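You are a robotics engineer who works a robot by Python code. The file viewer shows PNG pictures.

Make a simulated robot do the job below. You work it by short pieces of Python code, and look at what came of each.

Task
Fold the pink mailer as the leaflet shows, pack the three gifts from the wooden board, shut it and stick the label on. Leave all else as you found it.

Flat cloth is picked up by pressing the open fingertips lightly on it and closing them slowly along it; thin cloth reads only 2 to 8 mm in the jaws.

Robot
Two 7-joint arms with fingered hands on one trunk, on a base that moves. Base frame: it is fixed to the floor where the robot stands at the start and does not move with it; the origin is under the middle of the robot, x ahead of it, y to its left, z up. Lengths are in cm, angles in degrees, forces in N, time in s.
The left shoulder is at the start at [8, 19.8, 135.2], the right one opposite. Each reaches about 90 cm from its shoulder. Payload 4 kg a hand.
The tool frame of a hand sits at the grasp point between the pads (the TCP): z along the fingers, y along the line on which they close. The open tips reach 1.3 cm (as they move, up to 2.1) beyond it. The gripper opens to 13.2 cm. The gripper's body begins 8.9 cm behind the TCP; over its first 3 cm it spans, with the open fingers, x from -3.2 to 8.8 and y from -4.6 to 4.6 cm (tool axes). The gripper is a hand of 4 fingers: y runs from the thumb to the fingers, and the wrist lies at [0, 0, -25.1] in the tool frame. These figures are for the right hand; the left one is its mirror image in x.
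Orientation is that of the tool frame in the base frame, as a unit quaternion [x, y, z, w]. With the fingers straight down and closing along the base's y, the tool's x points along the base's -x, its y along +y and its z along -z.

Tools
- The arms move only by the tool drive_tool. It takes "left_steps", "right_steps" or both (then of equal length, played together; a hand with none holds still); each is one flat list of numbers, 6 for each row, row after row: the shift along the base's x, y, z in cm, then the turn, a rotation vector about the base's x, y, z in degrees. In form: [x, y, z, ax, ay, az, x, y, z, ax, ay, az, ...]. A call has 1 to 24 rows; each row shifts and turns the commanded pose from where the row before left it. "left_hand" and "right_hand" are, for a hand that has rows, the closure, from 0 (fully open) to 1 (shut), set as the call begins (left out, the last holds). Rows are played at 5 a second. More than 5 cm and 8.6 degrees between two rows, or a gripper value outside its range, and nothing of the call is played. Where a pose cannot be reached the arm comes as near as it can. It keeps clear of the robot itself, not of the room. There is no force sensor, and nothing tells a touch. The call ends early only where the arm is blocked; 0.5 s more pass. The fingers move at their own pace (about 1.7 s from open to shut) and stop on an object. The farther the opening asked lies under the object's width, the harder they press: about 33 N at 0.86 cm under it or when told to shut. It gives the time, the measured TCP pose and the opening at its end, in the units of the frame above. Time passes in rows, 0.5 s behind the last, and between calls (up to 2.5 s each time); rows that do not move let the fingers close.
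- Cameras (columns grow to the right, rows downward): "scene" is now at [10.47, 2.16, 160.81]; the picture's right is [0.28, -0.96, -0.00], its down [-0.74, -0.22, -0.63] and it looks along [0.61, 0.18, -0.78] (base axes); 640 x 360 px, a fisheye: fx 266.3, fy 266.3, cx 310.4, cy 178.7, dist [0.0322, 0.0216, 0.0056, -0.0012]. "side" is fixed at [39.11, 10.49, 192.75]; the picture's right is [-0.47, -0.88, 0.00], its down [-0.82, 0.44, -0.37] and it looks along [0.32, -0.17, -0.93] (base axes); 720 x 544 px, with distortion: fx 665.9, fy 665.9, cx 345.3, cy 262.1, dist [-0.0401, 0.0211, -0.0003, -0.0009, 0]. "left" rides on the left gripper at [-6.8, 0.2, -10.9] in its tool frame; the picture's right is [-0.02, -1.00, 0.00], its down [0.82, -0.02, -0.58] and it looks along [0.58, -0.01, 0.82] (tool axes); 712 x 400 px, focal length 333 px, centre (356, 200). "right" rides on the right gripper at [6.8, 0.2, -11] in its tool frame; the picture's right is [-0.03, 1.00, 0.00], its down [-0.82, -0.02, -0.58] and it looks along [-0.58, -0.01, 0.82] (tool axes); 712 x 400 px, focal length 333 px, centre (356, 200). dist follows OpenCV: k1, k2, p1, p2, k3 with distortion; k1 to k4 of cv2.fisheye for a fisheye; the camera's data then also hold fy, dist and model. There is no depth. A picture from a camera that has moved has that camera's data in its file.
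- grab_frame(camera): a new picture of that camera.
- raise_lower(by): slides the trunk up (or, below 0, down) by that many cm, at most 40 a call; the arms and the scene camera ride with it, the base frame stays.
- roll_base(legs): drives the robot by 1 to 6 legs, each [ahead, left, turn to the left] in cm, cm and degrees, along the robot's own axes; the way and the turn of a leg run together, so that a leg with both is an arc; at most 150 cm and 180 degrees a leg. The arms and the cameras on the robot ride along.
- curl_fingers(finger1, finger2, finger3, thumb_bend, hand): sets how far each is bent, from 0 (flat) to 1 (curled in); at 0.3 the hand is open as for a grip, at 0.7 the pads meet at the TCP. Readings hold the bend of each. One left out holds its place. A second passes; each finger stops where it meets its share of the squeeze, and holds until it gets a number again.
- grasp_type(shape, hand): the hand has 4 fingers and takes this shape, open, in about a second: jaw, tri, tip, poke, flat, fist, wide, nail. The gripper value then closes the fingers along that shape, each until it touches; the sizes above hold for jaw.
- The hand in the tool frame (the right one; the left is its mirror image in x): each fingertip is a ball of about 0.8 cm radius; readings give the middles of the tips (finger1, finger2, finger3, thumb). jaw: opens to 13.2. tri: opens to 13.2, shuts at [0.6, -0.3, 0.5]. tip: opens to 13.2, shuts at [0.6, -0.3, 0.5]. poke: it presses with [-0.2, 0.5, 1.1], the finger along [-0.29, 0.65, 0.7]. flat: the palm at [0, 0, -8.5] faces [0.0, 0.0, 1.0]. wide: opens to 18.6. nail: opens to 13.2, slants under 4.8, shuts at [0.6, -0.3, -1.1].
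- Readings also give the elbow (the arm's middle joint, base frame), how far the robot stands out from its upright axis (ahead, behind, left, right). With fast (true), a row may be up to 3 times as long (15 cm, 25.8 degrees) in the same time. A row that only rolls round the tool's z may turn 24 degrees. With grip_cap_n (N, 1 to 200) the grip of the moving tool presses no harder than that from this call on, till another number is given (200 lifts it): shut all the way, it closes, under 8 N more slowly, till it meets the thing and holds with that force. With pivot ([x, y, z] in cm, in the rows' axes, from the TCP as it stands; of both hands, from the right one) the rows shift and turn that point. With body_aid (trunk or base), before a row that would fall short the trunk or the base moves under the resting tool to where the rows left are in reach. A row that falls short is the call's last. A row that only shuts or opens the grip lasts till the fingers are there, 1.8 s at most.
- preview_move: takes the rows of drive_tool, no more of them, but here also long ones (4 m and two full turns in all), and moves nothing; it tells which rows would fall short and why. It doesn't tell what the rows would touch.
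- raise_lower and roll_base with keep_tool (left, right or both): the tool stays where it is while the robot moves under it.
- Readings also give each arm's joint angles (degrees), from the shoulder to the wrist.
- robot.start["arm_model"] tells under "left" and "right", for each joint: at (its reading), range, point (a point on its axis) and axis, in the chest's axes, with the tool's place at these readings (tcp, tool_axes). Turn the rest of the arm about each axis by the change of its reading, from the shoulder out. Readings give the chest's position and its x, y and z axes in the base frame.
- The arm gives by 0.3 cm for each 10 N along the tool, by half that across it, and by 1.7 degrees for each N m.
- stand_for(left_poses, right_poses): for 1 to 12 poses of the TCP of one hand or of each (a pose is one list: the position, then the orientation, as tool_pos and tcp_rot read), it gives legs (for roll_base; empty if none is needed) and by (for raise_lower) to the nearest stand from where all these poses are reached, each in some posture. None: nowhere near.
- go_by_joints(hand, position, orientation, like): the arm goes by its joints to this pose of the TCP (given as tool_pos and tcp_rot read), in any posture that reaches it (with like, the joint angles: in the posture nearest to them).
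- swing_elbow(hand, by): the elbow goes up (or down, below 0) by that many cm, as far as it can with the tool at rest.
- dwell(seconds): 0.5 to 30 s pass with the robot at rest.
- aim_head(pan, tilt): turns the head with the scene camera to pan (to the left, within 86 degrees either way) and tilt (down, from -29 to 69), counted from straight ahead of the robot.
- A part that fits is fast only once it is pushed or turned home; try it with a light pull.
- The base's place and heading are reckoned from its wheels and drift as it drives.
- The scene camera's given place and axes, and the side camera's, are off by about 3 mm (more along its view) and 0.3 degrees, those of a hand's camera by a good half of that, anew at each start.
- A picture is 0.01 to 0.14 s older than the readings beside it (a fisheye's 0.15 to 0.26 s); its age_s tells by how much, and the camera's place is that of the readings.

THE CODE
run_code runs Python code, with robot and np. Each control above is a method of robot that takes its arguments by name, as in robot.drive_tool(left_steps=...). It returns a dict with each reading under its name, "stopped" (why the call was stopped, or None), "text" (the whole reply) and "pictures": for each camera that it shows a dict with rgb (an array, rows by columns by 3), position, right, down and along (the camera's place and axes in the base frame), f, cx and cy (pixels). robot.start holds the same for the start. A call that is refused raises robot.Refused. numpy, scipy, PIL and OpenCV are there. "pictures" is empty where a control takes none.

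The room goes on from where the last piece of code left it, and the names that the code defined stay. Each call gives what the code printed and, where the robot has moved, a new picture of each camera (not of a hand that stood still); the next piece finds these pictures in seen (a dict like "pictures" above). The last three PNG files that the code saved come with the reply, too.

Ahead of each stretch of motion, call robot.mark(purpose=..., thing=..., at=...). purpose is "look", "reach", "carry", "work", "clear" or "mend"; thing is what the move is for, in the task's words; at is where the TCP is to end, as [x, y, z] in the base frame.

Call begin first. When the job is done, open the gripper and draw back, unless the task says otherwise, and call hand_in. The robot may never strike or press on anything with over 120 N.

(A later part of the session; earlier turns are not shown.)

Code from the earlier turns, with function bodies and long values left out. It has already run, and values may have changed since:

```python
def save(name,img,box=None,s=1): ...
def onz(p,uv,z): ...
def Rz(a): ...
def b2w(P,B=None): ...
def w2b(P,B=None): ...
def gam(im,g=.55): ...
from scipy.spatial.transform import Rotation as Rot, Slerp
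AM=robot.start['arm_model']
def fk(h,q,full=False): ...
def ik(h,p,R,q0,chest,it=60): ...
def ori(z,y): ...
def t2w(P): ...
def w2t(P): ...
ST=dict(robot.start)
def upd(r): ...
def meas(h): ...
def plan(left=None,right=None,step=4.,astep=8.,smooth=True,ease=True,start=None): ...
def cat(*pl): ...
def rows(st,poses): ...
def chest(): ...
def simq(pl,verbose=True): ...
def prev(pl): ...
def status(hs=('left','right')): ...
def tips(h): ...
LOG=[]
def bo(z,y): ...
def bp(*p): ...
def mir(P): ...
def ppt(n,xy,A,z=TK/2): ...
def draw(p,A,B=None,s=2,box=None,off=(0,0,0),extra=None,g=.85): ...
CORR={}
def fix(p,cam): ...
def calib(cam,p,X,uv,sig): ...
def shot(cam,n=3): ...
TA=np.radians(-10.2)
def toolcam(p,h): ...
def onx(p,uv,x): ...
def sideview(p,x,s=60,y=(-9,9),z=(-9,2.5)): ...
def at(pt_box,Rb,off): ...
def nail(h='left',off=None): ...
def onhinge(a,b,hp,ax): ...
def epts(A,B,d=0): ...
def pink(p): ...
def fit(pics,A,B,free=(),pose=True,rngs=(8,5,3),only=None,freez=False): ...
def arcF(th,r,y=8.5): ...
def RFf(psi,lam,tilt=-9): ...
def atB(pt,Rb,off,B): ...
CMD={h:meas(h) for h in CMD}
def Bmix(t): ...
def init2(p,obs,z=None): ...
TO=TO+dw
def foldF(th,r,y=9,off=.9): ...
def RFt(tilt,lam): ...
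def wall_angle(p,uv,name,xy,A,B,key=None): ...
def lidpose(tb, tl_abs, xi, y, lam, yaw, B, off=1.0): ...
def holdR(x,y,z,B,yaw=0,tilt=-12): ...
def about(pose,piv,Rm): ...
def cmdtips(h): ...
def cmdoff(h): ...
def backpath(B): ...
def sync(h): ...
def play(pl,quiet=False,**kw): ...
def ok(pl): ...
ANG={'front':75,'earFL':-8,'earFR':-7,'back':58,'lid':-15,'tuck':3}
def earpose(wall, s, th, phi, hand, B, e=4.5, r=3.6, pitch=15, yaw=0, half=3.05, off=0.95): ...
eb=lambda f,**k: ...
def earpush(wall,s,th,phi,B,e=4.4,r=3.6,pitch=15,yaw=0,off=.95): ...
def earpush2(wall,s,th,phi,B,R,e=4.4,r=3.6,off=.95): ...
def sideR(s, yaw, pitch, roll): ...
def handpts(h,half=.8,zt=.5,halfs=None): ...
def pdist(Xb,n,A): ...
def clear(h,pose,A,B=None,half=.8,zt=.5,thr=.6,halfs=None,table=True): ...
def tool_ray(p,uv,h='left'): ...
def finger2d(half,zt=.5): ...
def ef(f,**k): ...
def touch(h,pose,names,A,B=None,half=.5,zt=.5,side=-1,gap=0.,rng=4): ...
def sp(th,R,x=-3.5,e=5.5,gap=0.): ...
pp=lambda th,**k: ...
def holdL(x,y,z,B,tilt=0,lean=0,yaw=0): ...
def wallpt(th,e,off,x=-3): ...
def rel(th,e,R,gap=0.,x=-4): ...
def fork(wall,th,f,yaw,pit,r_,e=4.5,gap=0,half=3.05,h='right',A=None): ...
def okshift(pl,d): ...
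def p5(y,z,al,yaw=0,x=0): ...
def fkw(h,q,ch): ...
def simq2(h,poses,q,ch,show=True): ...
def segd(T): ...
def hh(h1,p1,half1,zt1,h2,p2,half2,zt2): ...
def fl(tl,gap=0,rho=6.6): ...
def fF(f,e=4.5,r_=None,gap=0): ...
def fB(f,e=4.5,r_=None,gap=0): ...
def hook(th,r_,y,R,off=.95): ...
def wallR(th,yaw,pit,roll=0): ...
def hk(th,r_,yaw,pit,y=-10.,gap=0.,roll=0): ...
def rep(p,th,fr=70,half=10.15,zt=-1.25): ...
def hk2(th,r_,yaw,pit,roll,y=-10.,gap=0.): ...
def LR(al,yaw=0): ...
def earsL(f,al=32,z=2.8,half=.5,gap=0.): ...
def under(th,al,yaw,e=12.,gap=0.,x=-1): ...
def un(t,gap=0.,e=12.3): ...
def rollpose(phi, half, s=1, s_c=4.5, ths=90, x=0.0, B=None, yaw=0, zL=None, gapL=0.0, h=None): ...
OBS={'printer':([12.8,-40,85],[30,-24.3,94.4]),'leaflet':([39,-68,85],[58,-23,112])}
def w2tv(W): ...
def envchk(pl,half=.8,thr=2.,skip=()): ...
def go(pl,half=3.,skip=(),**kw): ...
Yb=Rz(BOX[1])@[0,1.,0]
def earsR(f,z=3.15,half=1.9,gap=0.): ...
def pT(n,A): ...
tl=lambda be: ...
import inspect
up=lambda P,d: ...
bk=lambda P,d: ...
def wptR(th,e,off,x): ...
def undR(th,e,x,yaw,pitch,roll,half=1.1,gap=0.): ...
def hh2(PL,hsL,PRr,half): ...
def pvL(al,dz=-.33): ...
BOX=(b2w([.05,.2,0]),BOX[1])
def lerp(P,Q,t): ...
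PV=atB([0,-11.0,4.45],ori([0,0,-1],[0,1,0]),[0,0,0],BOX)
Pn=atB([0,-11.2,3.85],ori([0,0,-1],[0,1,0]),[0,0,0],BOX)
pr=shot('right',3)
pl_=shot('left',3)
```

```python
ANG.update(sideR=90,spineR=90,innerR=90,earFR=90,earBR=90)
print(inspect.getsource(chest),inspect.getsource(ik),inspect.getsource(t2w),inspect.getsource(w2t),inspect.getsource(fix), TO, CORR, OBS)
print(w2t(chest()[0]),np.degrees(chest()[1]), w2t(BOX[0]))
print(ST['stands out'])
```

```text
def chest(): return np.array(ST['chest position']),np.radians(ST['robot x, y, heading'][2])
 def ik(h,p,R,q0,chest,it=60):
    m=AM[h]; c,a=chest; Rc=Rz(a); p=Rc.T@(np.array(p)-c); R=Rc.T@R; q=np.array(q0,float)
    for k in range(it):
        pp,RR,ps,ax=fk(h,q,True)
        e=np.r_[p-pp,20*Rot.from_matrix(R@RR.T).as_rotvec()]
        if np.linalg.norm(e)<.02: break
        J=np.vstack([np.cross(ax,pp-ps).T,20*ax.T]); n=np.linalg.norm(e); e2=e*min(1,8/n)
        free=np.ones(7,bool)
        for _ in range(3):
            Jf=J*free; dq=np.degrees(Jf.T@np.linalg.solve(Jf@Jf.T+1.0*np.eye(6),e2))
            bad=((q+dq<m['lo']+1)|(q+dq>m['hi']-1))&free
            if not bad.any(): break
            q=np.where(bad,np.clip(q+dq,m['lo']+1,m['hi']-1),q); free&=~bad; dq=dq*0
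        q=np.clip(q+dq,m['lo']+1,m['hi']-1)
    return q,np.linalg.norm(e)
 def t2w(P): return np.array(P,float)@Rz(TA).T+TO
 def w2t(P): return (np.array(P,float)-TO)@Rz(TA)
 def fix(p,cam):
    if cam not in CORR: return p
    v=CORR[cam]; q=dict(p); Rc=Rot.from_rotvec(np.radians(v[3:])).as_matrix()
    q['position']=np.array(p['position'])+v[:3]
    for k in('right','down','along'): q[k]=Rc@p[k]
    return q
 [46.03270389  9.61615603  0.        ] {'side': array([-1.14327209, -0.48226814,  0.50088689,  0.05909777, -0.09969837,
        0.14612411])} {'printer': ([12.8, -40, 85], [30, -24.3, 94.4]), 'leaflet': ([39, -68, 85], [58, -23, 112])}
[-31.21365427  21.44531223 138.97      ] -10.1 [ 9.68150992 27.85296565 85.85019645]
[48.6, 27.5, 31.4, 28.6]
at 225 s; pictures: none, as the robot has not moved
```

```python
print(np.degrees(TA))
def lidA(beta,phi,tuck=0,back=88): return {**ANG,'back':back,'lid':180-back-beta,'flapL':phi,'flapR':phi,'tuck':tuck}
def flapgrip(h,A,B,gam_=33,s=9.,d=3.5,cam_in=True):
    sg=1 if h=='left' else -1; n='flapL' if sg>0 else 'flapR'; R,t=pT(n,A); g=np.radians(gam_)
    z=-np.array([np.cos(g),sg*np.sin(g),0]); xin=np.array([np.sin(g),-sg*np.cos(g),0])
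    x=xin*(1 if cam_in else -1)*(1 if h=='right' else -1); y=np.cross(z,x)
    return atB(R@np.array([14.4+s,sg*(10.6+d),.1])+t,R@np.c_[x,y,z],[0,0,.5],B)
SEQ=[(105,0),(102,20),(98,45),(92,70),(85,92),(72,92),(60,92),(48,92)]
rng_=np.random.default_rng(0)
def allsol(h,P,ch,n=40):
    m=AM[h]; S=[]
    for i in range(n):
        q,e=ik(h,P[0],P[1],rng_.uniform(m['lo'],m['hi']),ch,120)
        if e<.05: S.append(q)
    return S
for uB,dv,zc in((19,6,138.9),(16,6,138.9)):
  B=(t2w([uB,0,85.85]),TA); ch=(t2w([-31.2,-dv,zc]),TA)
  for h in('left','right'):
    for ci in(True,False):
        Ps=[flapgrip(h,lidA(*k),B,cam_in=ci) for k in SEQ]; Pd=plan(**{h:Ps[1:]},start={h:Ps[0]})[h]
        res={}
        for q0 in allsol(h,Ps[0],ch,16):
            q=q0; worst=0; Q=[q0]
            for p,R in Pd: q,e=ik(h,p,R,q,ch); worst=max(worst,e); Q.append(q)
            Q=np.array(Q); mg=np.minimum(Q-AM[h]['lo'],AM[h]['hi']-Q).min(); key=(q0[5]>0,q0[4]>0)
            if worst<.1 and mg>res.get(key,(-1,))[0]: res[key]=(round(mg),Q[0].round().astype(int).tolist(),Q[-1].round().astype(int).tolist())
        print(uB,h,'cam_in',ci,res)
```

```text
-10.2
19 left cam_in True {(np.False_, np.True_): (9, [14, 48, 12, 35, 97, -154, 64], [-13, -31, 3, 117, -38, -23, 143])}
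19 left cam_in False {(np.True_, np.True_): (8, [14, 46, 22, 24, 152, 147, -62], [-13, -31, 3, 117, 131, 23, 131])}
19 right cam_in True {}
19 right cam_in False {(np.False_, np.True_): (19, [2, 41, 20, 38, 93, -145, -111], [-43, -26, 12, 105, -53, -55, -1]), (np.True_, np.True_): (8, [2, 42, 15, 43, 156, 147, -47], [-43, -18, -2, 113, 99, 55, 148])}
16 left cam_in True {(np.False_, np.True_): (9, [15, 32, 39, 25, 97, -155, 65], [-15, -42, 14, 113, -51, -22, 156])}
16 left cam_in False {(np.True_, np.True_): (6, [15, 32, 42, 19, 149, 150, -65], [-15, -38, 7, 117, 120, 23, 143]), (np.False_, np.True_): (10, [15, 32, 39, 24, 97, -154, -116], [-15, -43, 16, 112, -51, -22, -24])}
16 right cam_in True {}
16 right cam_in False {(np.False_, np.True_): (9, [2, 31, 26, 48, 103, -155, -99], [-49, -26, 7, 110, -53, -61, 4]), (np.True_, np.True_): (9, [2, 29, 30, 44, 152, 153, -50], [-49, -24, 2, 114, 94, 61, 151])}
at 225 s; pictures: none, as the robot has not moved
```

```python
ch0=chest(); cu,cv,_=w2t(ch0[0])
def prevw(pl):
    n=len(next(iter(pl.values()))); idx=np.unique(np.linspace(0,n-1,min(n,24)).round().astype(int))
    return robot.preview_move(**{h+'_steps':rows(CMD[h],[ps[i] for i in idx]) for h,ps in pl.items()})['text'][:600]
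for uB,dv in((17.5,6),(17.5,3),(20,6)):
    B=(t2w([uB,cv+dv,85.85]),TA); out={}
    for h in('left','right'):
        Ps=[flapgrip(h,lidA(*k),B,cam_in=False) for k in SEQ]
        out[h]=[lerp(up(CMD[h],15),bk(Ps[0],5),t) for t in(0,.33,.66,1)]+Ps
        Pd=plan(**{h:out[h]})[h]; q=np.array(ST[h+'_joint angles'],float); Q=[];w=0
        for p,R in Pd: q,e=ik(h,p,R,q,ch0); Q.append(q); w=max(w,e)
        Q=np.array(Q); print(uB,dv,h,'err %.2f'%w,Q.min(0).round(),Q.max(0).round(),Q[-1].round(),'elbow',w2t(ch0[0]+fk(h,q,True)[2][3]@Rz(ch0[1]).T).round()-[cu,cv,0])
    print(prevw(out))
```

```text
17.5 6 left err 0.02 [ -14.  -36.    5.   13.  -43. -163. -112.] [ 17.  46.  66. 120. 136. -22. -31.] [-14. -34.   5. 117. -43. -22. -32.] elbow [ -6.78634573  23.55468777 109.        ]
17.5 6 right err 0.01 [ -46.  -25.    7.   39.  -53. -159. -103.] [  5.  38.  85. 114. 104. -58.   2.] [-46. -25.   7. 109. -53. -58.   2.] elbow [  2.21365427 -26.44531223 107.        ]
every row is in reach
left fingertips at the last pose, as now bent (base frame): [[66.7, 45.9, 96.0], [67.6, 45.9, 99.5], [70.8, 50.9, 98.8], [69.9, 51.0, 95.3]]
right fingertips at the last pose, as now bent (base frame): [[65.1, 24.8, 95.5], [66.0, 24.6, 99.0], [65.5, 22.0, 98.9], [64.7, 22.4, 95.4]]
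17.5 3 left err 0.01 [ -24.  -35.    3.   19.  -52. -163. -108.] [ 15.  43.  65. 120. 133. -33. -16.] [-24. -32.   3. 117. -52. -33. -16.] elbow [ -4.78634573  25.55468777 108.        ]
17.5 3 right err 0.01 [ -40.  -27.    4.   38.  -54. -162. -102.] [  8.  39.  85. 118. 107. -51.  -3.] [-40. -27.   4. 113. -54. -51.  -3.] elbow [  0.21365427 -26.44531223 107.        ]
every row is in reach
left fingertips at the last pose, as now bent (base frame): [[66.2, 42.9, 96.0], [67.0, 42.9, 99.5], [70.2, 47.9, 98.8], [69.3, 48.1, 95.3]]
right fingertips at the last pose, as now bent (base frame): [[64.6, 21.9, 95.5], [65.5, 21.6, 99.0], [65.0, 19.1, 98.9], [64.2, 19.4, 95.4]]
20 6 left err 0.02 [ -12.  -35.   -9.   17.  -34. -162. -119.] [ 16.  65.  62. 128. 134. -23. -31.] [-12. -23.  -9. 122. -34. -23. -41.] elbow [ -3.78634573  22.55468777 107.        ]
20 6 right err 0.02 [ -42.  -25.    6.   37.  -52. -159. -111.] [  4.  49.  85. 112.  98. -54.  -3.] [-42. -21.   6. 108. -52. -54.  -3.] elbow [  3.21365427 -24.44531223 106.        ]
every row is in reach
left fingertips at the last pose, as now bent (base frame): [[69.2, 45.4, 96.0], [70.0, 45.5, 99.5], [73.2, 50.4, 98.8], [72.3, 50.6, 95.3]]
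right fingertips at the last pose, as now bent (base frame): [[67.6, 24.4, 95.5], [68.5, 24.1, 99.0], [68.0, 21.6, 98.9], [67.2, 21.9, 95.4]]
at 225 s; pictures: scene, side
```

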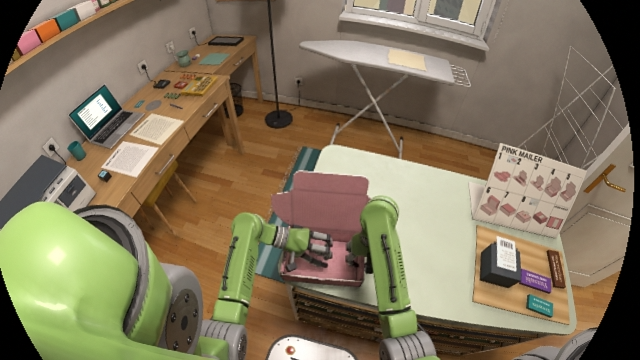

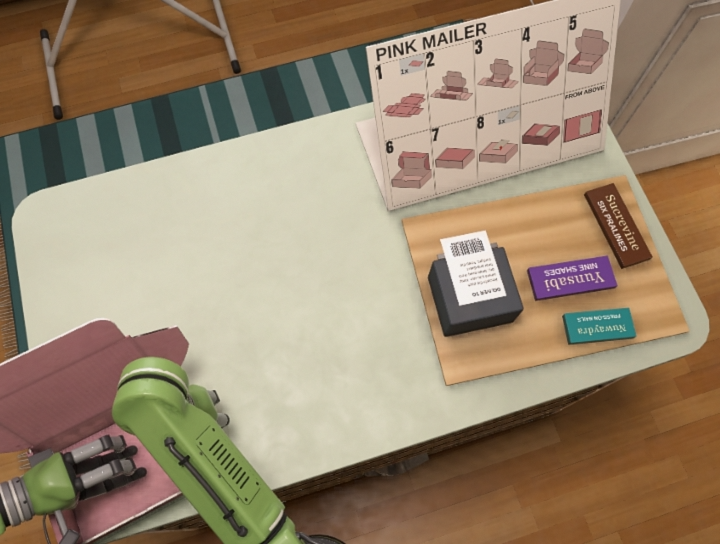

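```python
pc=shot('scene',4); ps=shot('side',4)
save('a.png',gam(pc['rgb'],.6),box=(240,250,600,360),s=3)
save('b.png',gam(ps['rgb'],.6),box=(240,330,720,544),s=2)
B2=(t2w([16.5,cv+5,85.85]),TA)
G0=flapgrip('left',lidA(105,0),B2,cam_in=False)
Yt=Rz(TA)[:,1]; Xt=Rz(TA)[:,0]
PARKL=(b2w([3,22,25],B2),Rot.from_rotvec(np.radians(-22)*Yt).as_matrix()@G0[1])
print(PARKL[1].round(2), w2b(PARKL[0]-25*PARKL[1][:,2],B2))
P0=CMD['left']
pa=plan(left=[(P0[0]+Yb*2.5+[0,0,4],P0[1]),lerp((P0[0]+Yb*8+[0,0,12],P0[1]),PARKL,.25),PARKL],step=4)
for P in pa['left']: print(w2b(P[0]).round(1),clear('left',P,ANG,half=4,thr=1.5),hh('left',P,4,.5,'right',CMD['right'],1.3,.5))
simq(pa); print(ok(pa))
```

```text
[[-0.21 -0.98  0.  ]
 [-0.81  0.18 -0.55]
 [ 0.54 -0.12 -0.83]] [ 0.44479421 35.61597588 45.81048112]
[-0.  -1.9  9.5] {} ('f1T', 'f1p', 1.8)
[ 0.   0.3 12.7] {} ('f2T', 'palm', 4.1)
[ 0.6  2.7 15.7] {} ('f2T', 'palm', 6.1)
[ 1.7  5.2 18.5] {} ('f2T', 'wrist', 8.4)
[ 3.   7.8 20.7] {} ('f2T', 'wrist', 10.0)
[ 3.9  9.2 21.6] {} ('f2T', 'wrist', 11.2)
[ 4.6 10.3 22.2] {'flapL': ('f3m', 1.1)} ('f2T', 'wrist', 12.2)
[ 5.4 11.4 22.7] {'lid': ('f3d', 1.4), 'flapL': ('f3d', 0.9)} ('f2T', 'wrist', 13.2)
[ 6.3 12.5 23.2] {'lid': ('f3T', 1.3), 'flapL': ('f3T', 1.2)} ('f2T', 'wrist', 14.3)
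[ 7.2 13.5 23.7] {'flapL': ('thT', 1.3)} ('f2T', 'wrist', 15.5)
[ 8.2 14.5 24.1] {} ('f2T', 'wrist', 16.8)
[ 9.3 15.4 24.4] {} ('f2T', 'wrist', 18.0)
[10.4 16.3 24.7] {} ('f2T', 'wrist', 19.4)
[11.6 17.2 24.9] {} ('f2T', 'wrist', 20.8)
[12.9 18.  25. ] {} ('f2T', 'wrist', 22.2)
[13.5 18.4 25. ] {} ('f2T', 'wrist', 23.0)
left n 16 ikerr 0.98 end [  27.   -4.   86.   30.  110. -163. -120.] min [  15.  -30.   42.   23.  106. -163. -120.] max [  28.   -4.   94.   78.  139. -114.  -32.]
PREVIEW: left hand would fall short: row 9, 10, 11 (row 9: joint 3, 6 at its end (1 is at the shoulder); short by 1.4 cm and 7.0 degrees; another posture of the arm reaches the last pose; with body_aid the robot looks for a place from which the rows are in reach)
left fingertips at the last pose, as now bent (base frame): [[75.7, 56.1, 111.6], [75.0, 53.2, 113.6], [80.3, 50.8, 112.2], [81.2, 53.7, 110.3]]
False
at 225 s; pictures: scene, side, a.png, b.png
```

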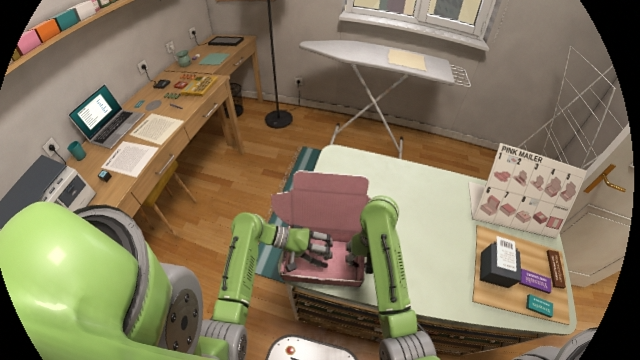

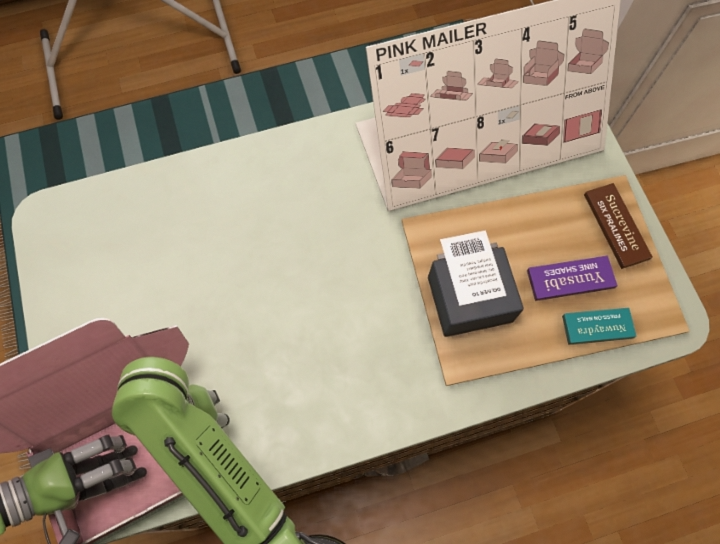

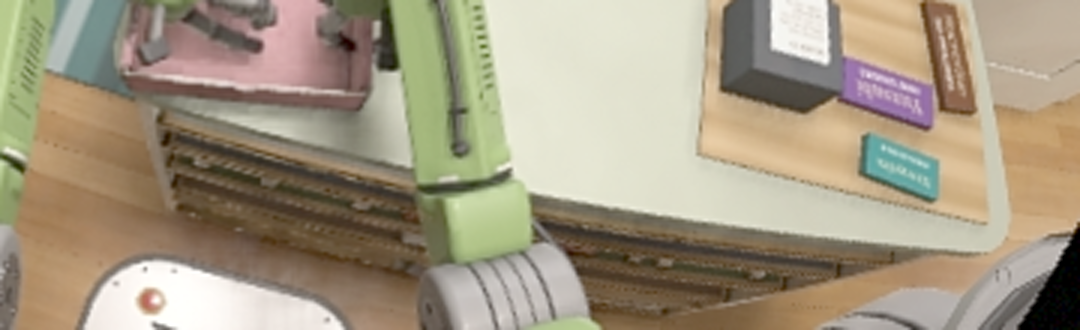

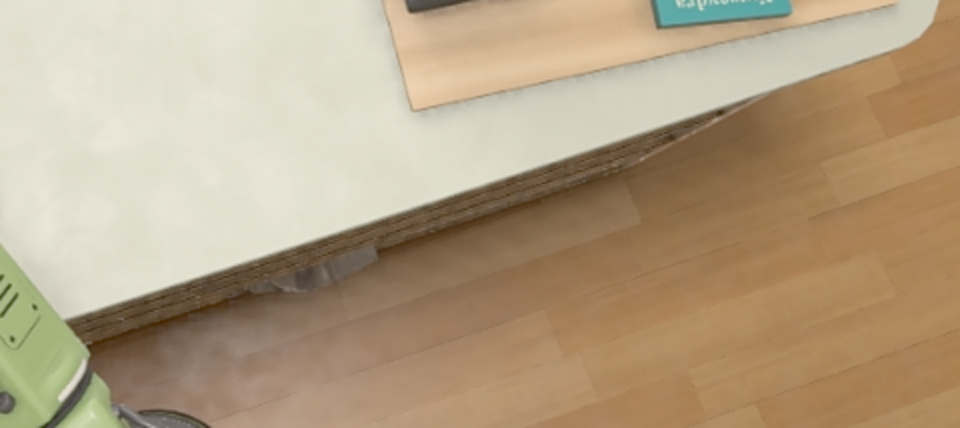

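```python
for uv in[(395,476),(428,458),(365,474),(330,536),(560,412),(290,502)]:
    print(uv,[w2t(onz(ps,uv,z)[0]).round(1).tolist() for z in(0,20)])
for uv in[(355,352),(290,336),(298,319),(478,354)]:
    print('scene',uv,[w2t(onz(pc,uv,z)[0]).round(1).tolist() for z in(0,25)])
for pos,pit in(([-3,24,18],35),([-5,24,17],45),([0,24,17],28)):
    PARKL=(b2w(pos,B2),Rot.from_rotvec(np.radians(-pit)*Yt).as_matrix()@G0[1])
    pa=plan(left=[(P0[0]+Yb*2.5+[0,0,4],P0[1]),lerp((P0[0]+Yb*10+[0,0,9],P0[1]),PARKL,.2),PARKL],step=4)
    print([c for c in [clear('left',P,ANG,half=4,thr=1.5) for P in pa['left']] if c])
    simq(pa); print(ok(pa))
```

```text
(395, 476) [[-0.4, -17.6, 0.0], [-1.2, -15.9, 20.0]]
(428, 458) [[1.3, -28.0, 0.0], [0.4, -25.2, 20.0]]
(365, 474) [[2.6, -9.8, 0.0], [1.5, -8.9, 20.0]]
(330, 536) [[-9.9, 4.2, 0.0], [-9.7, 3.7, 20.0]]
(560, 412) [[1.7, -68.7, 0.0], [0.7, -61.7, 20.0]]
(290, 502) [[1.8, 12.1, 0.0], [0.8, 10.8, 20.0]]
scene (355, 352) [[-7.7, 1.0, 0.0], [-9.7, 4.4, 25.0]]
scene (290, 336) [[-8.5, 39.6, 0.0], [-10.4, 37.2, 25.0]]
scene (298, 319) [[2.7, 38.2, 0.0], [-0.9, 36.0, 25.0]]
scene (478, 354) [[3.1, -76.8, 0.0], [-0.5, -61.5, 25.0]]
[{'flapL': ('f3m', 1.5)}, {'flapL': ('f3m', 1.1)}, {'flapL': ('f3m', 0.9)}, {'flapL': ('f3d', 0.9)}, {'flapL': ('f3T', 0.9)}, {'flapL': ('f3T', 0.9)}, {'flapL': ('f3T', 1.2)}]
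left n 17 ikerr 0.01 end [  38.  -18.   61.   75.  113. -159. -134.] min [  14.  -31.   42.   46.  106. -163. -134.] max [  38.  -18.   85.   78.  136. -114.  -40.]
True
[]
left n 18 ikerr 0.01 end [  43.  -18.   42.   95.  113. -153. -145.] min [  14.  -33.   42.   59.  106. -163. -145.] max [  43.  -18.   76.   95.  133. -114.  -43.]
True
[{'flapL': ('f3m', 0.9)}, {'flapL': ('f3m', 0.3)}, {'flapL': ('f3m', -0.3)}, {'flapL': ('f3d', -0.7)}, {'flapL': ('f3d', -0.8)}, {'flapL': ('f3T', -0.4)}, {'flapL': ('f3T', 0.4)}, {'flapL': ('f3T', 1.1)}]
left n 17 ikerr 0.01 end [  33.   -9.   59.   63.  110. -160. -129.] min [  14.  -30.   42.   38.  106. -163. -129.] max [  33.   -9.   83.   77.  136. -114.  -38.]
True
at 225 s; pictures: scene, side
```

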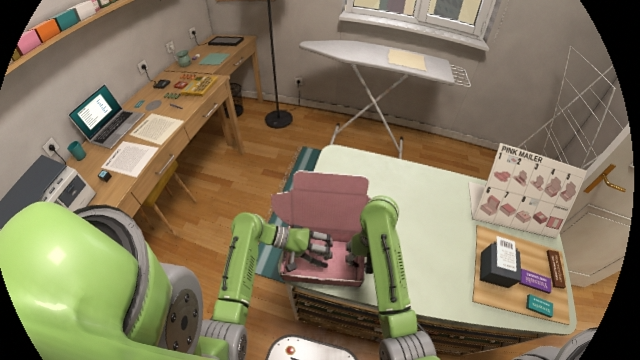

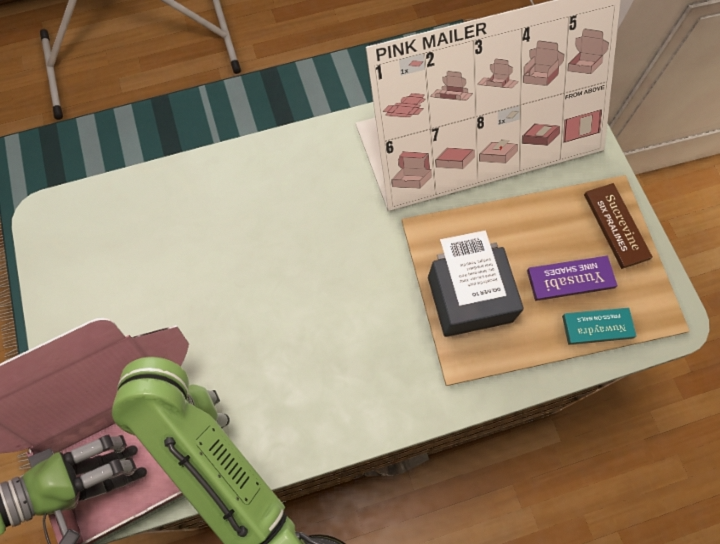

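```python
PARKL=(b2w([-3,24,18],B2),Rot.from_rotvec(np.radians(-35)*Yt).as_matrix()@G0[1])
pa=plan(left=[(P0[0]+Yb*2.5+[0,0,4],P0[1]),lerp((P0[0]+Yb*10+[0,0,9],P0[1]),PARKL,.2),PARKL],step=4)
n=len(pa['left']); RV0=ori([0,0,-1],[0,1,0])
def Bi(t): return (BOX[0]*(1-t)+B2[0]*t, BOX[1]*(1-t)+B2[1]*t)
ts=np.clip((np.arange(1,n+1)-5)/(n-5),0,1); ts=ts*ts*(3-2*ts)
pa['right']=[atB([0,-11.3,3.85+(.2 if i>3 else 0)],RV0,[0,0,0],Bi(t)) for i,t in enumerate(ts)]
print([c for c in [clear('left',P,ANG,Bi(t),half=4,thr=1.5) for P,t in zip(pa['left'],ts)] if c]); simq(pa)
robot.mark(purpose='carry',thing='the mailer, nearer to the gifts',at=pa['right'][-1][0].round(1).tolist())
r=go(pa,half=3,left_hand=.55,right_hand=1,grip_cap_n=24)
BOXold=BOX; BOX=B2
ps=shot('side',3); pr=shot('right',2); pl_=shot('left',2)
save('a.png',draw(ps,ANG,BOX,s=3,box=(0,280,320,544)))
save('c.png',draw(pl_,ANG,BOX,s=1.5))
```

```text
[]
left n 17 ikerr 0.01 end [  38.  -18.   61.   75.  113. -159. -134.] min [  14.  -31.   42.   46.  106. -163. -134.] max [  38.  -18.   85.   78.  136. -114.  -40.]
right n 17 ikerr 0.01 end [ -19.    0.   31.   76.   51. -136.  -20.] min [ -23.   -8.   31.   76.   51. -140.  -24.] max [ -19.    0.   33.   83.   54. -136.  -20.]
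left box [ 8.   21.6  18.07] err [0.04 0.12 0.07] [-0.1  0.5 -0.3] w 5.91 q [38, -23, 71, 66, 106, -153, -142] elb [37.0, 58.0, 115.0]
right box [  4.31 -13.86   3.98] err [-0.01 -0.1  -0.07] [-0.1  0.1  0.1] w 0.99 q [-18, 1, 29, 78, 52, -137, -20] elb [35.0, 17.0, 110.0]
at 230 s; pictures: scene, right, left, side, a.png, c.png
```

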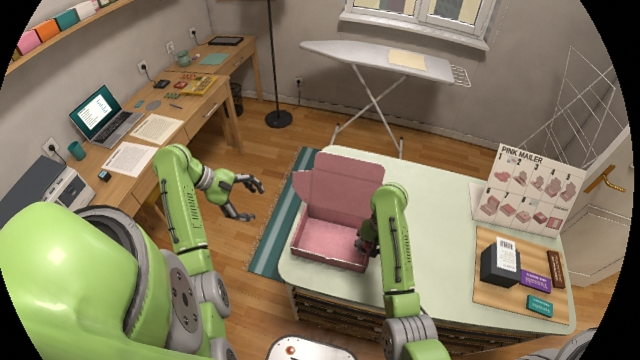

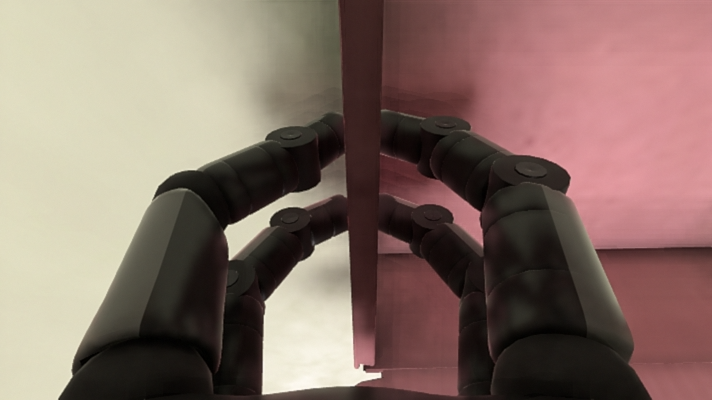

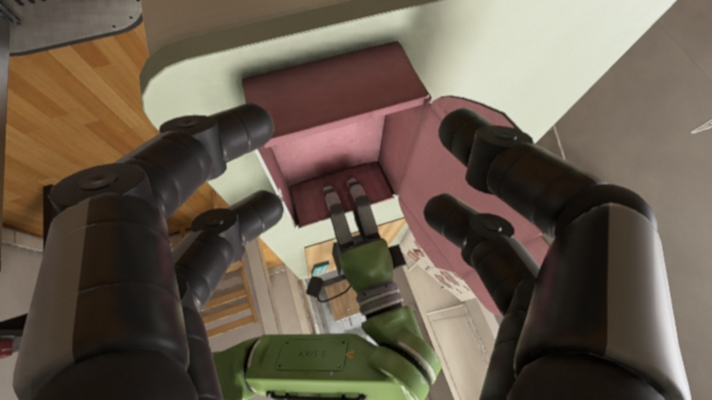

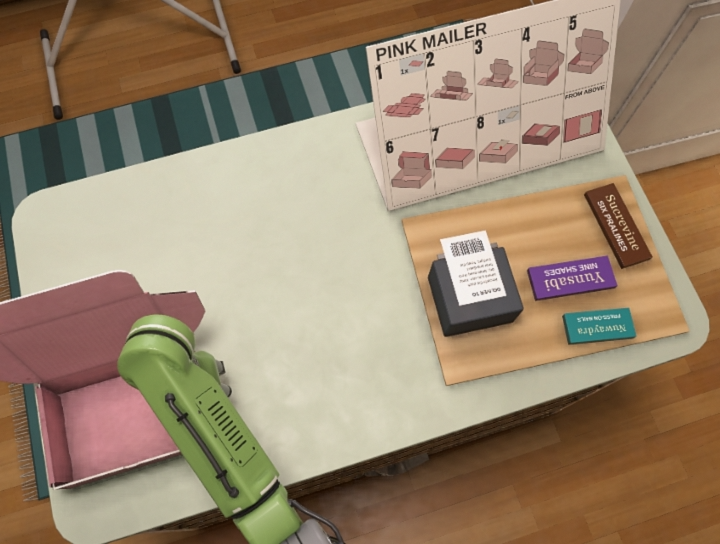

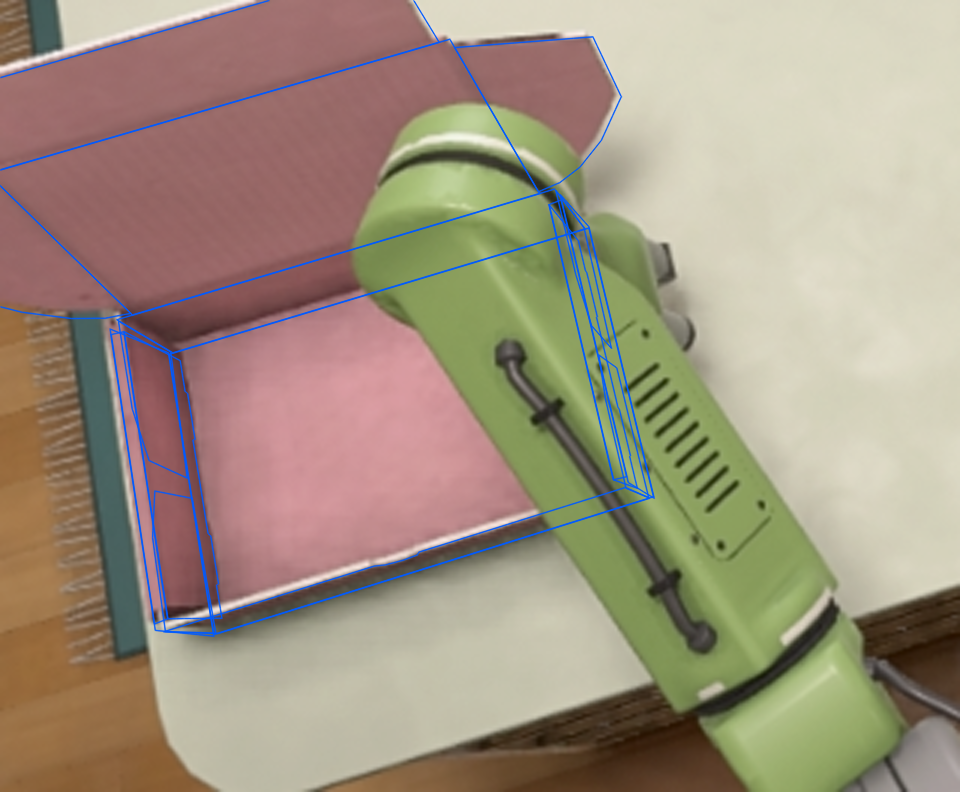

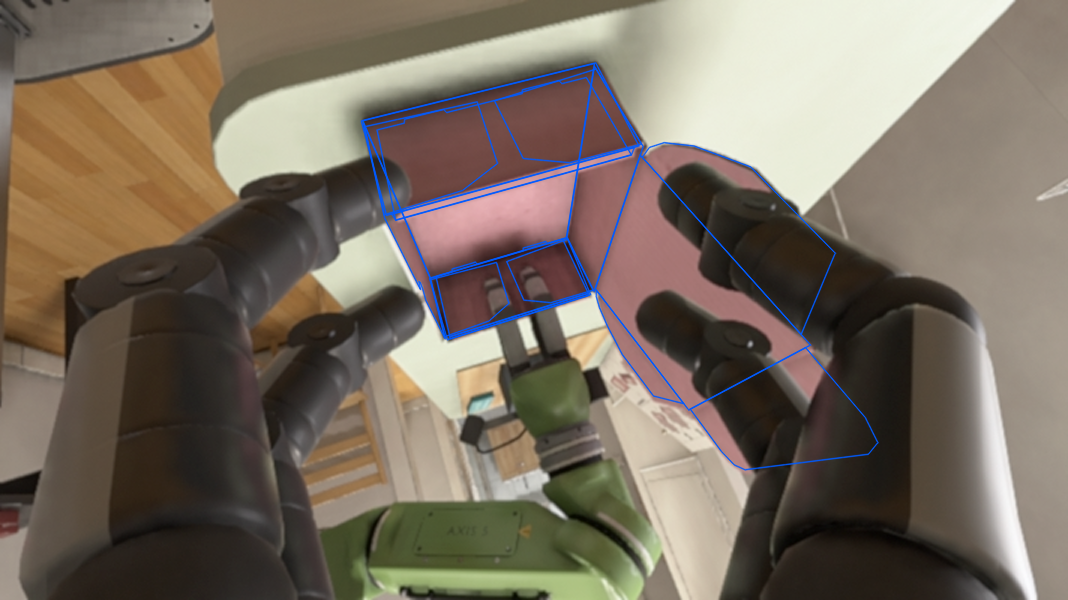

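```python
A1,Bs0=fit([ps],ANG,BOX,free=['back','lid'],rngs=(5,3))
A2,Bh0=fit([pl_],A1,BOX,free=['lid'],rngs=(5,3))
hand0=meas('right'); rel=(hand0[1].T@(Bs0[0]-hand0[0]),Bs0[1]-np.radians(ST['robot x, y, heading'][2]))
od0=np.array(ST['robot x, y, heading'])
robot.mark(purpose='carry',thing='the mailer, nearer to the gifts',at=(hand0[0]-28*Yt).round(1).tolist())
r=upd(robot.roll_base(legs=[[0,-28,0]])); print(r['text'][:200], ST['robot x, y, heading'])
for h in CMD: CMD[h]=meas(h)
od1=np.array(ST['robot x, y, heading']); da=np.radians(od1[2]-od0[2])
def carry(B): return (np.r_[od1[:2],0]+Rz(da)@(B[0]-np.r_[od0[:2],0]),B[1]+da)
BOX=carry(BOX); Bexp=carry(Bs0)
ps=shot('side',4); pl_=shot('left',2); pc=shot('scene',3)
A1,Bs1=fit([ps],A1,Bexp,free=['back','lid'],rngs=(8,5,3))
A2,Bh1=fit([pl_],A1,carry(Bh0),free=['lid'],rngs=(5,3))
save('a.png',draw(ps,A1,Bs1,s=3,box=(100,220,460,500)))
status(); print(w2t(chest()[0]))
```

```text
fit n [82] med 0.22 dpose [0.43 0.34 0.  ] -0.28 {'back': np.float64(86.4), 'lid': np.float64(-10.5)}
fit n [62] med 0.33 dpose [ 0.04 -0.02  0.  ] -0.14 {'lid': np.float64(-10.9)}
clock: 232.0
left_tool_pos: [63.37, 29.64, 103.85]
left_tcp_rot: [-0.568, 0.756, -0.307, -0.112]
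left_width: 5.91
left_shape: jaw
left_bend: [0.52, 0.52, 0.52, 0.52]
left_fingertips: [[-1.82, 3.72, 0. [13.9, 9.01, -10.4]
fit n [124] med 0.37 dpose [-0.23 -0.28  0.  ] -0.2 {'back': np.float64(85.3), 'lid': np.float64(-9.1)}
fit n [76] med 0.34 dpose [-0.26  0.46  0.  ] 0.03 {'lid': np.float64(-9.2)}
left box [-3.25 24.39 18.  ] err [0. 0. 0.] [0. 0. 0.] w 5.91 q [38, -23, 71, 66, 106, -153, -142] elb [32.0, 30.0, 115.0]
right box [ -0.17 -10.92   3.97] err [0. 0. 0.] [0. 0. 0.] w 0.99 q [-19, 1, 29, 78, 51, -137, -20] elb [30.0, -11.0, 109.0]
[-31.39053212  -5.80671181 139.04      ]
at 232 s; pictures: scene, right, left, side, a.png
```

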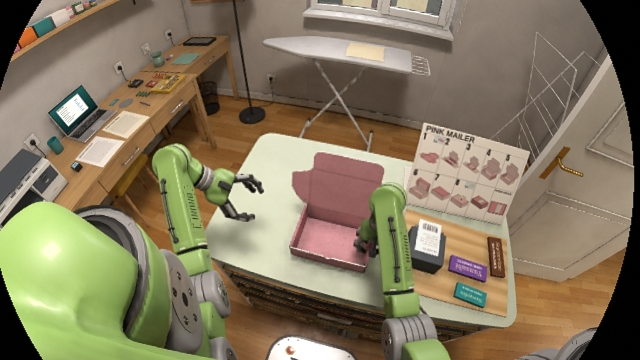

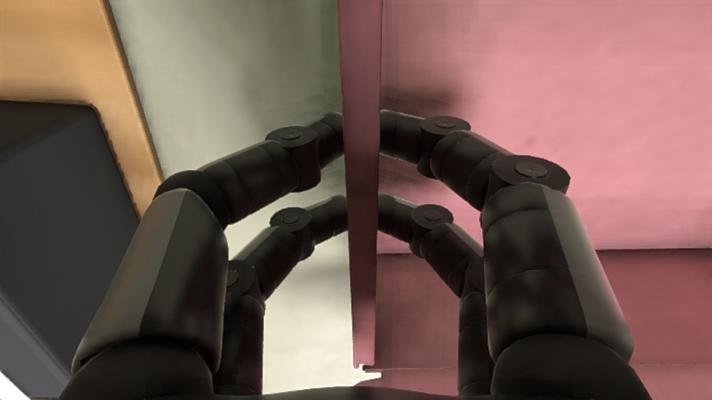

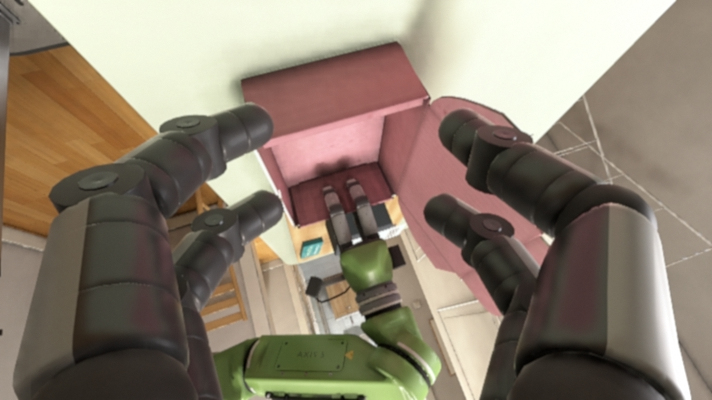

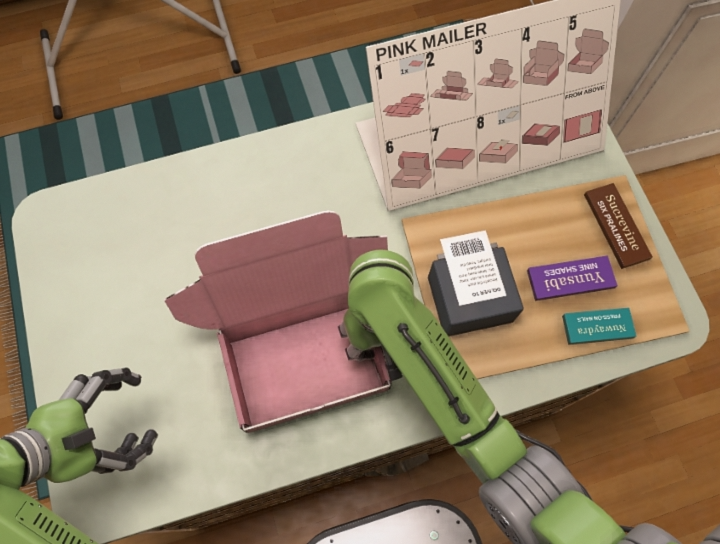

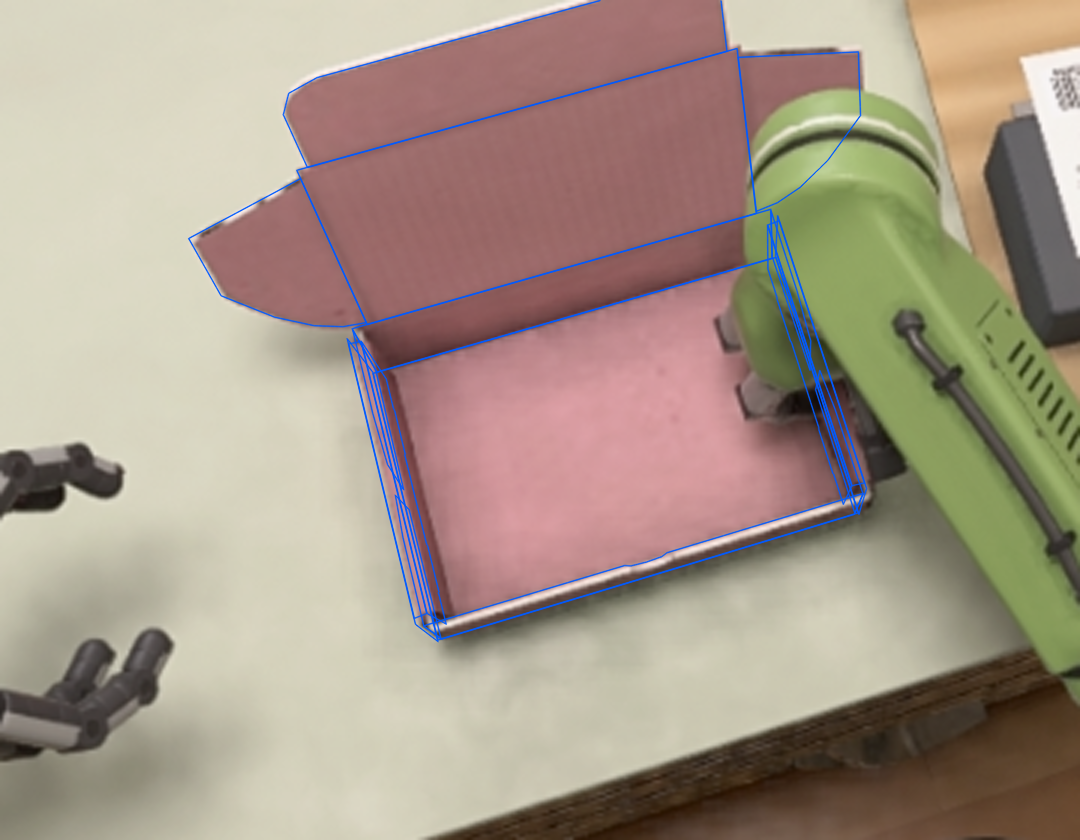

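```python
ANG.update(back=85.5,lid=-9.3,front=88)
BOX=(Bh1[0].copy(),Bh1[1]); Yb=Rz(BOX[1])[:,1]; Xb_=Rz(BOX[1])[:,0]
dc=Rz(BOX[1])@[-.4,.5,0]; CORR['side'][:3]+=dc; TO=TO+dc
ps=shot('side',8); pc=shot('scene',8)
save('a.png',gam(ps['rgb'],.8),box=(510,170,680,360),s=6)
save('b.png',gam(pc['rgb'],.8),box=(400,205,520,320),s=8)
save('c.png',gam(ps['rgb'],.9),box=(420,215,540,345),s=7)
print(w2t(ps['position']),w2t(pc['position']),w2t(BOX[0]))
```

```text
[ -8.00961109  -1.03313209 193.25088689] [-20.48956964  -4.15530965 164.65      ] [16.82371943 -1.6824429  85.85002736]
at 232 s; pictures: a.png, b.png, c.png
```

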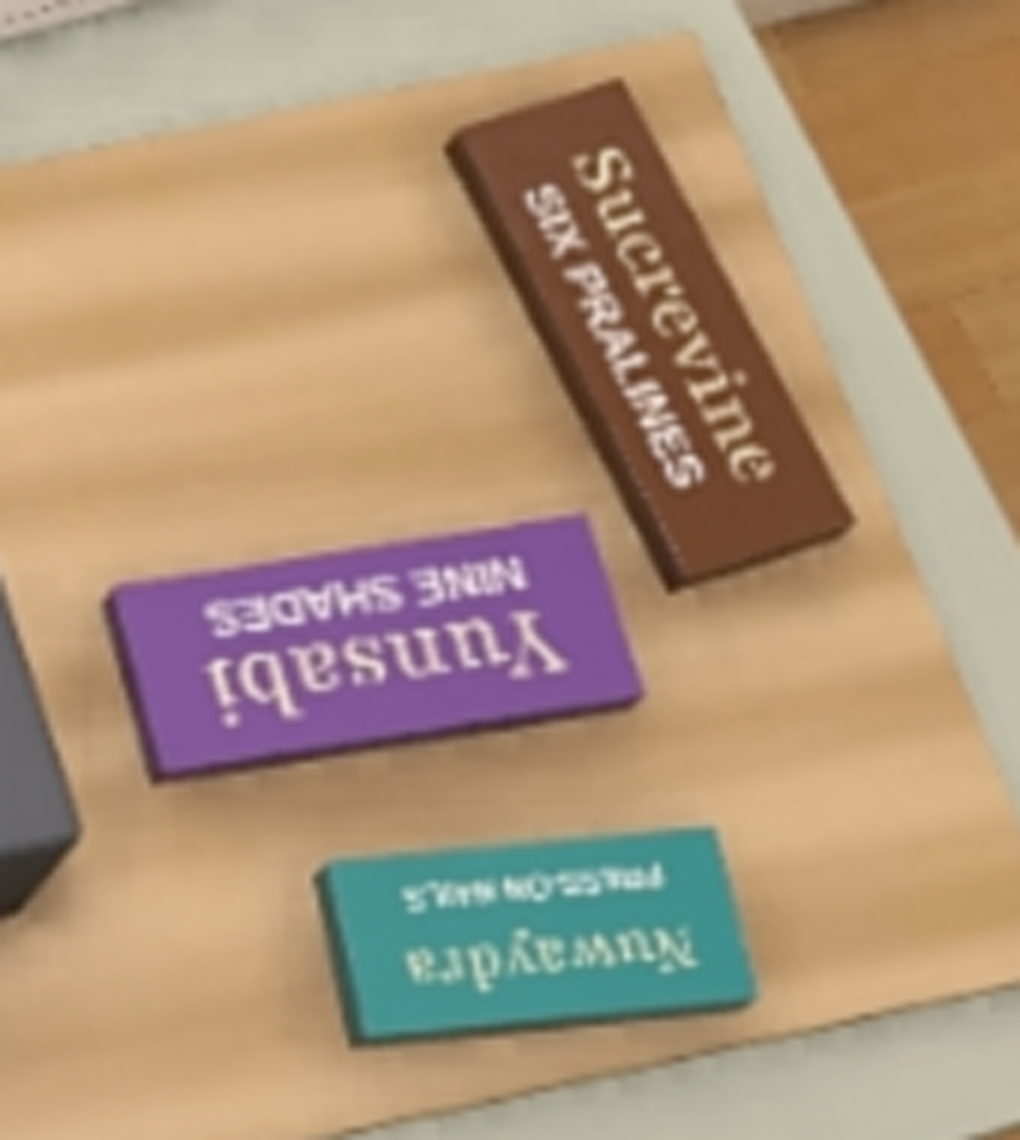

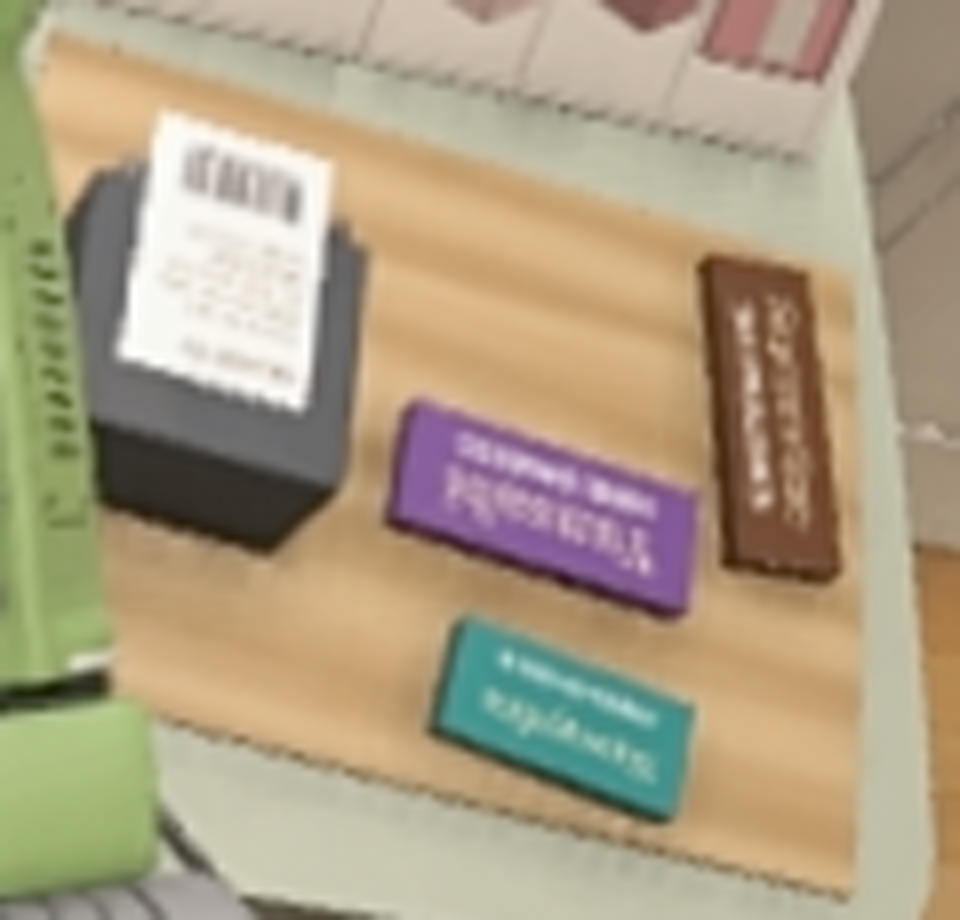

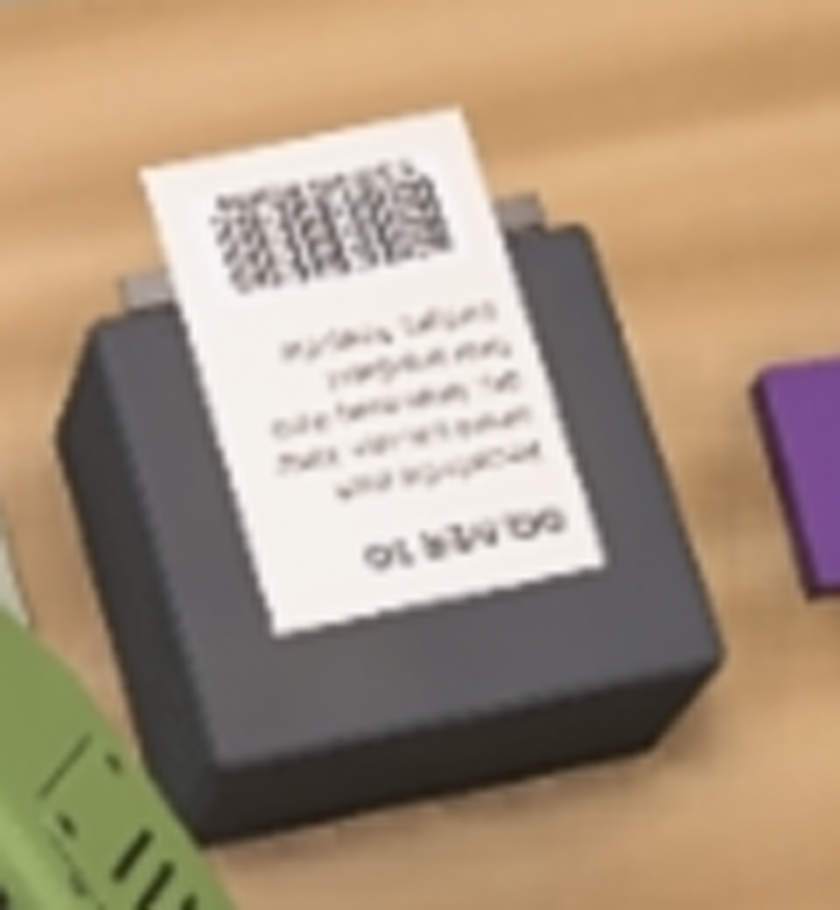

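```python
def U(px,box=(510,170),s=6): return (np.array(px,float)+.5)/s-.5+box
ZB=86.1
G={'brown':dict(top=[(458,133),(622,77),(855,517),(682,579)],pairs=[((458,133),(443,150)),((682,579),(668,594))]),
   'purple':dict(top=[(117,585),(585,513),(644,693),(165,771)],pairs=[((117,585),(101,602)),((165,771),(152,786))]),
   'teal':dict(top=[(329,862),(717,826),(758,997),(364,1037)],pairs=[((329,862),(313,876)),((364,1037),(350,1049))])}
for n,g in G.items():
    hs_=[]
    for t,b in g['pairs']:
        Pb=onz(ps,U(b),ZB)[0]; zz=np.arange(.3,3.5,.02); d=[np.linalg.norm(onz(ps,U(t),ZB+z)[0][:2]-Pb[:2]) for z in zz]; hs_.append(zz[np.argmin(d)])
    h=np.mean(hs_); C=np.array([onz(ps,U(t),ZB+h)[0] for t in g['top']]); T=w2t(C)
    e=[np.linalg.norm(C[i]-C[(i+1)%4]) for i in range(4)]
    L=(C[1]-C[0]+C[2]-C[3]) if e[0]>e[1] else (C[3]-C[0]+C[2]-C[1])
    g.update(h=h,c=C.mean(0),ax=L/np.linalg.norm(L),C=C); print(n,np.round(hs_,2),np.round(e,2),T.mean(0).round(1),np.degrees(np.arctan2(L[1],L[0])-TA).round(1))
print(w2t(np.array([onz(ps,U(p,(420,215),7),94.)[0] for p in[(141,170),(460,106),(607,565),(273,637)]])).round(1))
```

```text
brown [1.18 1.12] [ 5.58 15.04  5.68 15.02] [ 24.4 -61.5  87.2] 180.3
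purple [1.5  1.36] [13.94  5.56 14.05  5.63] [ 17.6 -49.5  87.5] -98.3
teal [1.4  1.26] [11.1   4.94 11.11  5.  ] [  8.4 -50.3  87.4] -102.1
[[ 28.6 -28.5  94. ]
 [ 27.8 -36.2  94. ]
 [ 16.3 -35.1  94. ]
 [ 17.  -27.3  94. ]]
at 232 s; pictures: none, as the robot has not moved
```

```python
def vert(p,yaw): return (np.array(p,float),Rz(yaw)@RV0)   # yaw 0: jaw along world y, camera on -x
def gyaw(ax,ref): 
    a=np.arctan2(ax[1],ax[0])-np.pi/2
    return a+np.pi*np.round((ref-a)/np.pi)
P0=CMD['right']
for sgn in(1,-1):
    yw=gyaw(G['brown']['ax'],TA+sgn*np.pi/2); H=vert(np.r_[G['brown']['c'][:2],ZB+10],yw)
    pl=plan(right=[up(P0,5),(P0[0]-Yb*3+[0,0,10.5],P0[1]),vert(t2w([18,-30,ZB+15]),TA+sgn*.35),vert(t2w([22,-50,ZB+14]),TA+sgn*1.15),H],step=4.5)
    print([c for c in[clear('right',P,ANG,half=min(8.3,2+1.2*i),thr=1.) for i,P in enumerate(pl['right'])] if c],envchk(pl,8.3,thr=3))
    simq(pl); print(ok(cat(pl,{'right':[up(H,-9)]})))
```

```text
[{'sideR': ('f3T', 0.8), 'innerR': ('f1T', 0.7)}] {('right', 'printer'): (2.1, 'f3T', 0)}
right n 16 ikerr 1.44 end [  36.   46.    4.   51.   44. -126. -171.] min [ -18.  -13.   -5.   51.   44. -163. -171.] max [  36.   50.   66.   77.   73. -126.   -6.]
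PREVIEW: right hand would fall short: row 16, 17 (row 16: joint 7 at its end (1 is at the shoulder); short by 0.5 cm and 1.0 degrees; the last pose is in reach with the trunk moved by -5.0 cm; with body_aid the robot looks for a place from which the rows are in reach)
right fingertips at the last pose, as now bent (base frame): [[57.3, -56.6, 86.8], [57.9, -53.1, 86.8], [59.8, -53.4, 86.8], [59.1, -56.9, 86.8]]
False
[{'sideR': ('f3T', 0.8), 'innerR': ('f1T', 0.7)}] {('right', 'printer'): (2.1, 'f3T', 0)}
right n 16 ikerr 0.01 end [  37.   46.   17.   31.   38. -115.    1.] min [ -18.  -14.   17.   31.   38. -158.  -16.] max [  37.   46.   68.   77.   69. -115.    3.]
True
at 232 s; pictures: scene, side
```

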